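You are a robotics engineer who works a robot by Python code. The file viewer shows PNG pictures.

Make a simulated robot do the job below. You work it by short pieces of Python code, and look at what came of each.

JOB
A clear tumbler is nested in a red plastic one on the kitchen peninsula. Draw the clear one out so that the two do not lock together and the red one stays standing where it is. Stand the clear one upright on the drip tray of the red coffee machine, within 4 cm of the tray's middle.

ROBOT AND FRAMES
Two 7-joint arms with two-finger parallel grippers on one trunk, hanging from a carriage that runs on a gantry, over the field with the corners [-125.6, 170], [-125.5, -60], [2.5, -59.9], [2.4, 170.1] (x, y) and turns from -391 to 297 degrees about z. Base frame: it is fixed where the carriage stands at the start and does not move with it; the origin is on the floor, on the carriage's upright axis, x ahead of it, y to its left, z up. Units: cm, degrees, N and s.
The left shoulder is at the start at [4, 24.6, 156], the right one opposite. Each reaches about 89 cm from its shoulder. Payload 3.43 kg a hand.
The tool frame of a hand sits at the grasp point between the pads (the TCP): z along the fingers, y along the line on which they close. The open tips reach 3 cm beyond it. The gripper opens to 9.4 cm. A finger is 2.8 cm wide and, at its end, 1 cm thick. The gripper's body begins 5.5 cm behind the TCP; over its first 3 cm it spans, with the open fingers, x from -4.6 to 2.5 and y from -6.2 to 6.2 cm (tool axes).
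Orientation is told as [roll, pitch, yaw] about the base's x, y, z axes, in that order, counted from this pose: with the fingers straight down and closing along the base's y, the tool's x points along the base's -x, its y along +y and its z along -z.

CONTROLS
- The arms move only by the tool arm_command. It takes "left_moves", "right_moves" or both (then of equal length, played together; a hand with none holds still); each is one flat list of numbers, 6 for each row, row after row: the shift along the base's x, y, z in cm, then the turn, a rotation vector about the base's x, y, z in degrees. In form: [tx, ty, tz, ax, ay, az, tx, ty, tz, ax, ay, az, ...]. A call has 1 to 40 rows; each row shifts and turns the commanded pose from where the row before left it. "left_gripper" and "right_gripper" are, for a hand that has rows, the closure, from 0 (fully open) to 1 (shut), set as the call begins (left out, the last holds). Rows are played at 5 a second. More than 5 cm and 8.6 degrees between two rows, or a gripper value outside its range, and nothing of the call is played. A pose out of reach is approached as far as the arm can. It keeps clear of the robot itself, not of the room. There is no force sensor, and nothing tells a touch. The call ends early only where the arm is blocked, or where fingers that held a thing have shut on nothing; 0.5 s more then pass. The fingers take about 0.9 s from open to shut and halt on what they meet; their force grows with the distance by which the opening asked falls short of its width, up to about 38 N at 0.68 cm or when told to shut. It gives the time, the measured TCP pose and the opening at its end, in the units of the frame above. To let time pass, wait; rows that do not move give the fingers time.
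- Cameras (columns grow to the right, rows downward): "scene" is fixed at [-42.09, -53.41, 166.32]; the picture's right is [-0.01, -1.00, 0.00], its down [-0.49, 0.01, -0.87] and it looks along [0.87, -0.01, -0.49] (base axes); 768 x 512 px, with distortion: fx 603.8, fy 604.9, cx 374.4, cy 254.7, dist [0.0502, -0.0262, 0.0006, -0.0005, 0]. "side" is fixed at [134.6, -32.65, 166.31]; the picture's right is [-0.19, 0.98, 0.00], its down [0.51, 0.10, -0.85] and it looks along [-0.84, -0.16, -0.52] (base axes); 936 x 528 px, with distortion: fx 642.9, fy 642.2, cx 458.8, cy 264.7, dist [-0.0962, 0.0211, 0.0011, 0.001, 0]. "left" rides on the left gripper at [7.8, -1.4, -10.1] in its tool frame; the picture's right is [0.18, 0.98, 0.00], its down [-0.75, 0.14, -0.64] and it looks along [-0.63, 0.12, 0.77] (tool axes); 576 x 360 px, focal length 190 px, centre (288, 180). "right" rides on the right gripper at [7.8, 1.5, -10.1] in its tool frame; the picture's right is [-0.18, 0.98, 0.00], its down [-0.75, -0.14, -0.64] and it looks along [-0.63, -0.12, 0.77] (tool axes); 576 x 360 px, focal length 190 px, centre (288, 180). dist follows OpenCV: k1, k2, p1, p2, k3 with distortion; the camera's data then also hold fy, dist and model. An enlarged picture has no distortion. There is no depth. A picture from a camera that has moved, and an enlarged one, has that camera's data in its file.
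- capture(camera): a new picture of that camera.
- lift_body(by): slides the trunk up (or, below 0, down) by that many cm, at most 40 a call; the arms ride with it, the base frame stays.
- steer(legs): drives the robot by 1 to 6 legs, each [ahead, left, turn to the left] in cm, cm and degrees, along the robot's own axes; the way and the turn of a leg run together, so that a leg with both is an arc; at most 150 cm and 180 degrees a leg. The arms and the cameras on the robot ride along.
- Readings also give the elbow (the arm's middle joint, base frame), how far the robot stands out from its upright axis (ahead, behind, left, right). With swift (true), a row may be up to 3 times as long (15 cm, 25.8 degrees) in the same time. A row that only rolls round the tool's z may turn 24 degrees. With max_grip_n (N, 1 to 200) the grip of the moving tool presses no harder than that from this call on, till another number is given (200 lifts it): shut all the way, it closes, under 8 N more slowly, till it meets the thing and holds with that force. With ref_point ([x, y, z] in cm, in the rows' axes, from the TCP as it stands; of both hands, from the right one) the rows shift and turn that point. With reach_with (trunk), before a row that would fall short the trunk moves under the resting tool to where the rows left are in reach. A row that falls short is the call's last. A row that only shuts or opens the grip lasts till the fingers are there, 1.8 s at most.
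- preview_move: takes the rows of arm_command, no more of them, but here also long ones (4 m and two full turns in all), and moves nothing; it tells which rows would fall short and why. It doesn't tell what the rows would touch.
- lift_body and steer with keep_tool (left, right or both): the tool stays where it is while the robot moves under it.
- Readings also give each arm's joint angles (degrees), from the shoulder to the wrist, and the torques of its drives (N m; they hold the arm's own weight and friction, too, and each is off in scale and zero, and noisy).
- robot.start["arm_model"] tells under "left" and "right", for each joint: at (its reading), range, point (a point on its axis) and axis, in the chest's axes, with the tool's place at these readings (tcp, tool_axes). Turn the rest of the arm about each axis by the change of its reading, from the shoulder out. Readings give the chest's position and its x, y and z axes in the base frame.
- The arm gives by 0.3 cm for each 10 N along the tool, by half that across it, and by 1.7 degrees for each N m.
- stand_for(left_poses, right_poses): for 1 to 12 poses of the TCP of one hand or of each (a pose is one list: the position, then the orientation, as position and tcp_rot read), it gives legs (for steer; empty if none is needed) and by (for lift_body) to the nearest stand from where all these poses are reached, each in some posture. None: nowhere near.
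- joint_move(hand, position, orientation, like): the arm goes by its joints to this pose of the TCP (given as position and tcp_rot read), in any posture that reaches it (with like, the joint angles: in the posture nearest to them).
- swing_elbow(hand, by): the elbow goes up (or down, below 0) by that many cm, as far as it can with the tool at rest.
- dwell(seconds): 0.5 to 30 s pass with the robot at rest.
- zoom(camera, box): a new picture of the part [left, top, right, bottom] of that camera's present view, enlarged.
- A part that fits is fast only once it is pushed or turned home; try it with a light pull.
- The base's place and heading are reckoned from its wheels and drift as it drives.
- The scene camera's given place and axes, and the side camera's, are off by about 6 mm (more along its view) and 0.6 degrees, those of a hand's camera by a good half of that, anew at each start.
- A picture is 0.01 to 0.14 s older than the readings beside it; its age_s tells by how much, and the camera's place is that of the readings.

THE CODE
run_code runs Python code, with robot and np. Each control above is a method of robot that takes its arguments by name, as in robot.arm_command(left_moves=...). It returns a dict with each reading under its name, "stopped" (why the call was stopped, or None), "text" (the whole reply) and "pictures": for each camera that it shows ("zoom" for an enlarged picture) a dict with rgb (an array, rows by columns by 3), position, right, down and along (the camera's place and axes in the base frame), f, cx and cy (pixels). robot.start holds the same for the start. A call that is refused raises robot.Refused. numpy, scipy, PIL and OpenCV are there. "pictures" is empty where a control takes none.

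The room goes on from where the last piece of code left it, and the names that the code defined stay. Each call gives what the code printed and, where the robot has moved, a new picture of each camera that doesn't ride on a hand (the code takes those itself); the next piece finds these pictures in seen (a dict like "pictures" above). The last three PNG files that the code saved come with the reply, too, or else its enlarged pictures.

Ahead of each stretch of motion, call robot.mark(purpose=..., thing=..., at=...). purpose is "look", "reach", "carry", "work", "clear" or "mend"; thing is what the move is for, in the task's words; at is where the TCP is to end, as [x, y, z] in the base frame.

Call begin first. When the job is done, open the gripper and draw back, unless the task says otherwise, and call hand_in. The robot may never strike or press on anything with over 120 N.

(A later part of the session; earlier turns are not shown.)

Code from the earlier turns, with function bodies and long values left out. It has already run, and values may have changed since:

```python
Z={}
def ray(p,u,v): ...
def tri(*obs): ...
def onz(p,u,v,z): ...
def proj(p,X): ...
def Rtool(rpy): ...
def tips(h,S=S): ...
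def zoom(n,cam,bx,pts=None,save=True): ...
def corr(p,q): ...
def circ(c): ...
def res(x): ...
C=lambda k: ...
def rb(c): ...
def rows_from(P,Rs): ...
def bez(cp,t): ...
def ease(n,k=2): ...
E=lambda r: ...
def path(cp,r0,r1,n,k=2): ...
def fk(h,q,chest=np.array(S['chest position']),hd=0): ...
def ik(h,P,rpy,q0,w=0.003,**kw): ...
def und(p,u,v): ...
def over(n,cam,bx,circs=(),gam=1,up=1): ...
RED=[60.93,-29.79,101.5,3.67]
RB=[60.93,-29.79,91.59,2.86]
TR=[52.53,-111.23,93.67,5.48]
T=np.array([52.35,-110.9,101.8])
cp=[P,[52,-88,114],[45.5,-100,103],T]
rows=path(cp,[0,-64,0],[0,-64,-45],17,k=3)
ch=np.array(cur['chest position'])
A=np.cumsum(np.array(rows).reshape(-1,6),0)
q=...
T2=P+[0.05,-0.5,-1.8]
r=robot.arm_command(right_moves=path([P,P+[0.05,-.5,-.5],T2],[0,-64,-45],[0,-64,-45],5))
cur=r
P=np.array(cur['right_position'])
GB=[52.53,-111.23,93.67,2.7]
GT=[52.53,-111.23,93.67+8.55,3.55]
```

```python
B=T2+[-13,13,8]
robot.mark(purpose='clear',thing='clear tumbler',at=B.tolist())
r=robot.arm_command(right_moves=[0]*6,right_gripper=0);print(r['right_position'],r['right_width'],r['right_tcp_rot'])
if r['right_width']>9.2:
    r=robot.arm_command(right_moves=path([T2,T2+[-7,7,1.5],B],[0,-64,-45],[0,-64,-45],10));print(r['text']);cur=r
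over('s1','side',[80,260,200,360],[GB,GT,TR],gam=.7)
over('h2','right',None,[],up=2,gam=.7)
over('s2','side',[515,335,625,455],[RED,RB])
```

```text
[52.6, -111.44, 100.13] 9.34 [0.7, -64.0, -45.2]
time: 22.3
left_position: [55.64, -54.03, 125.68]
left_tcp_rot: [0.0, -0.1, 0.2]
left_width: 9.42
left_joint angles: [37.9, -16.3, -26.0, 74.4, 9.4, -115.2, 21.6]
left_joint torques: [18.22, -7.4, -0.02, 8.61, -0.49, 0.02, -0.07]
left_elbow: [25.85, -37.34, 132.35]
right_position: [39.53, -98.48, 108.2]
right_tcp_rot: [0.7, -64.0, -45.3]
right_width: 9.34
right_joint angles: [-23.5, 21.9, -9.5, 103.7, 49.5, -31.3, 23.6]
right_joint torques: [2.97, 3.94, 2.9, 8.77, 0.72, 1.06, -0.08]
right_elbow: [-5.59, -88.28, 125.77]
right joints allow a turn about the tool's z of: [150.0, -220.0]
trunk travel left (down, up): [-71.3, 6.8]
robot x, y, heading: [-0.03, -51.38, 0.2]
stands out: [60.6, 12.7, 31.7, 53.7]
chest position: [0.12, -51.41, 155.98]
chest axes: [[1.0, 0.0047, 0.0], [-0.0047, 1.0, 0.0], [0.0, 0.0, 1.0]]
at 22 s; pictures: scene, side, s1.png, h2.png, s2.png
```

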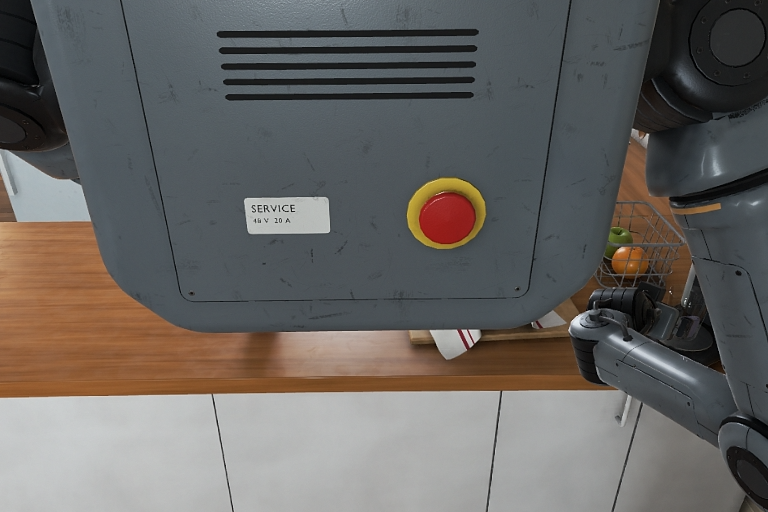

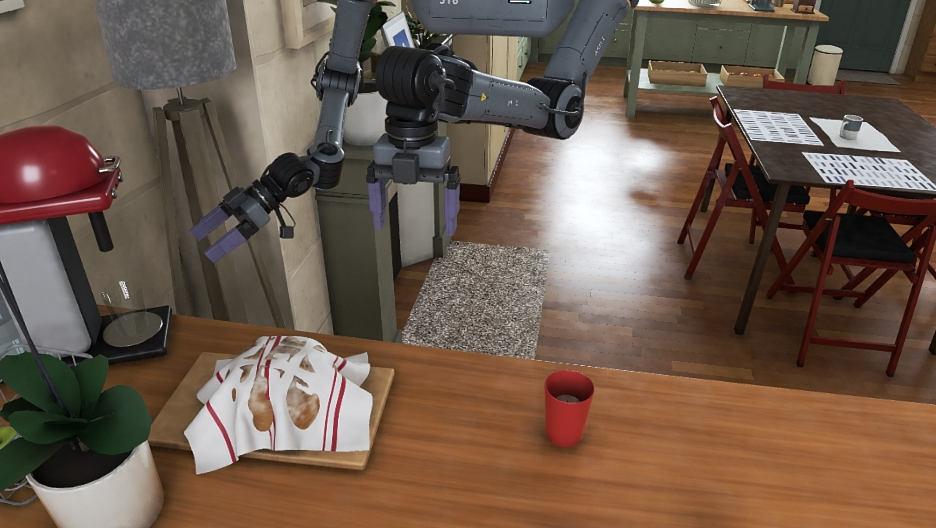

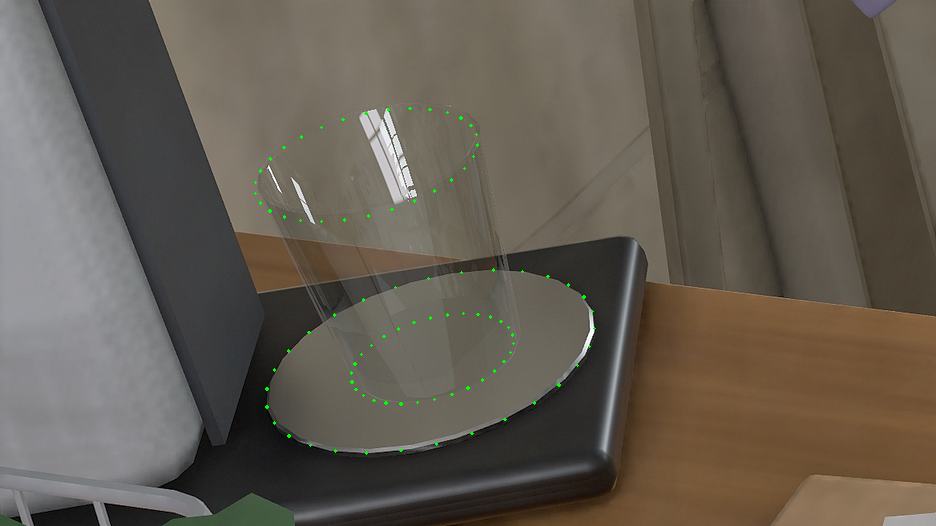

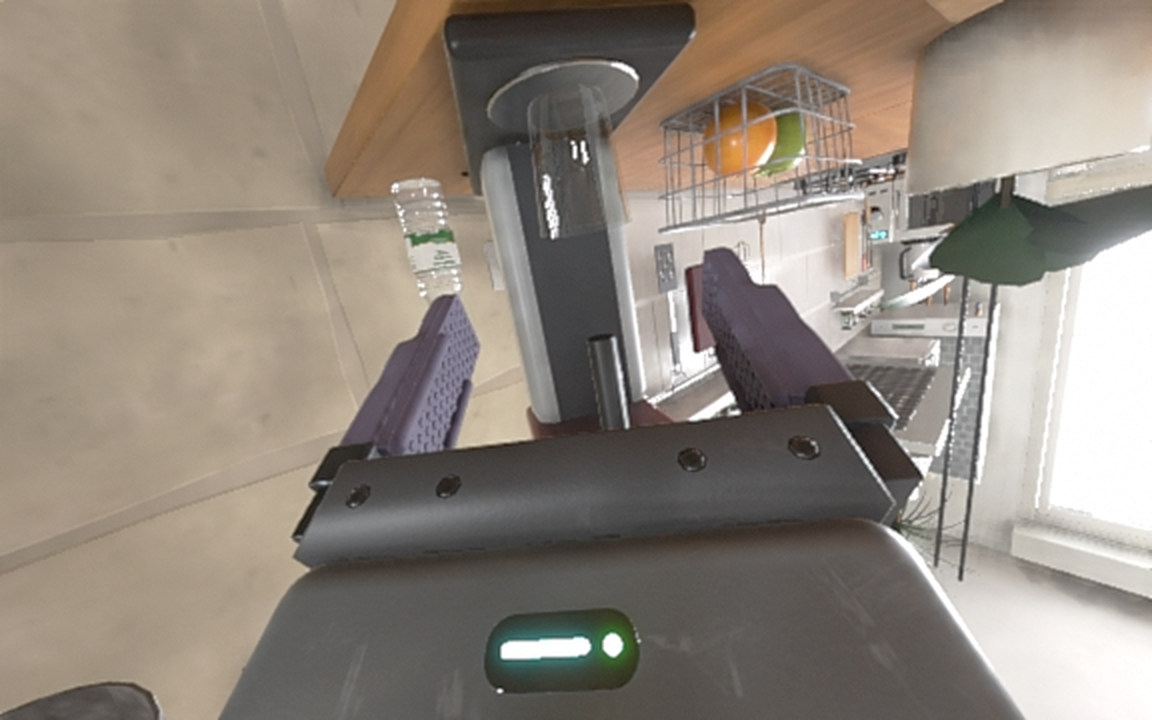

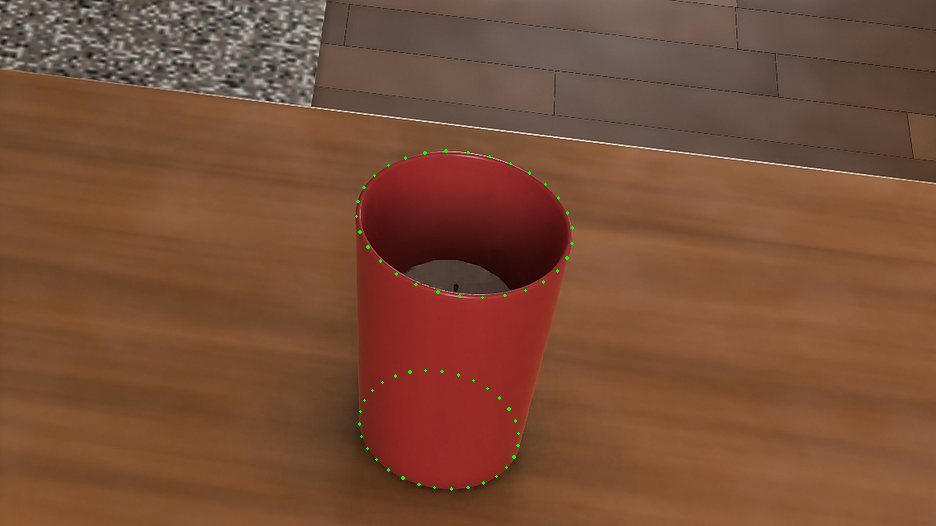

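Request:
hand_in()

```text
Handed in.
```

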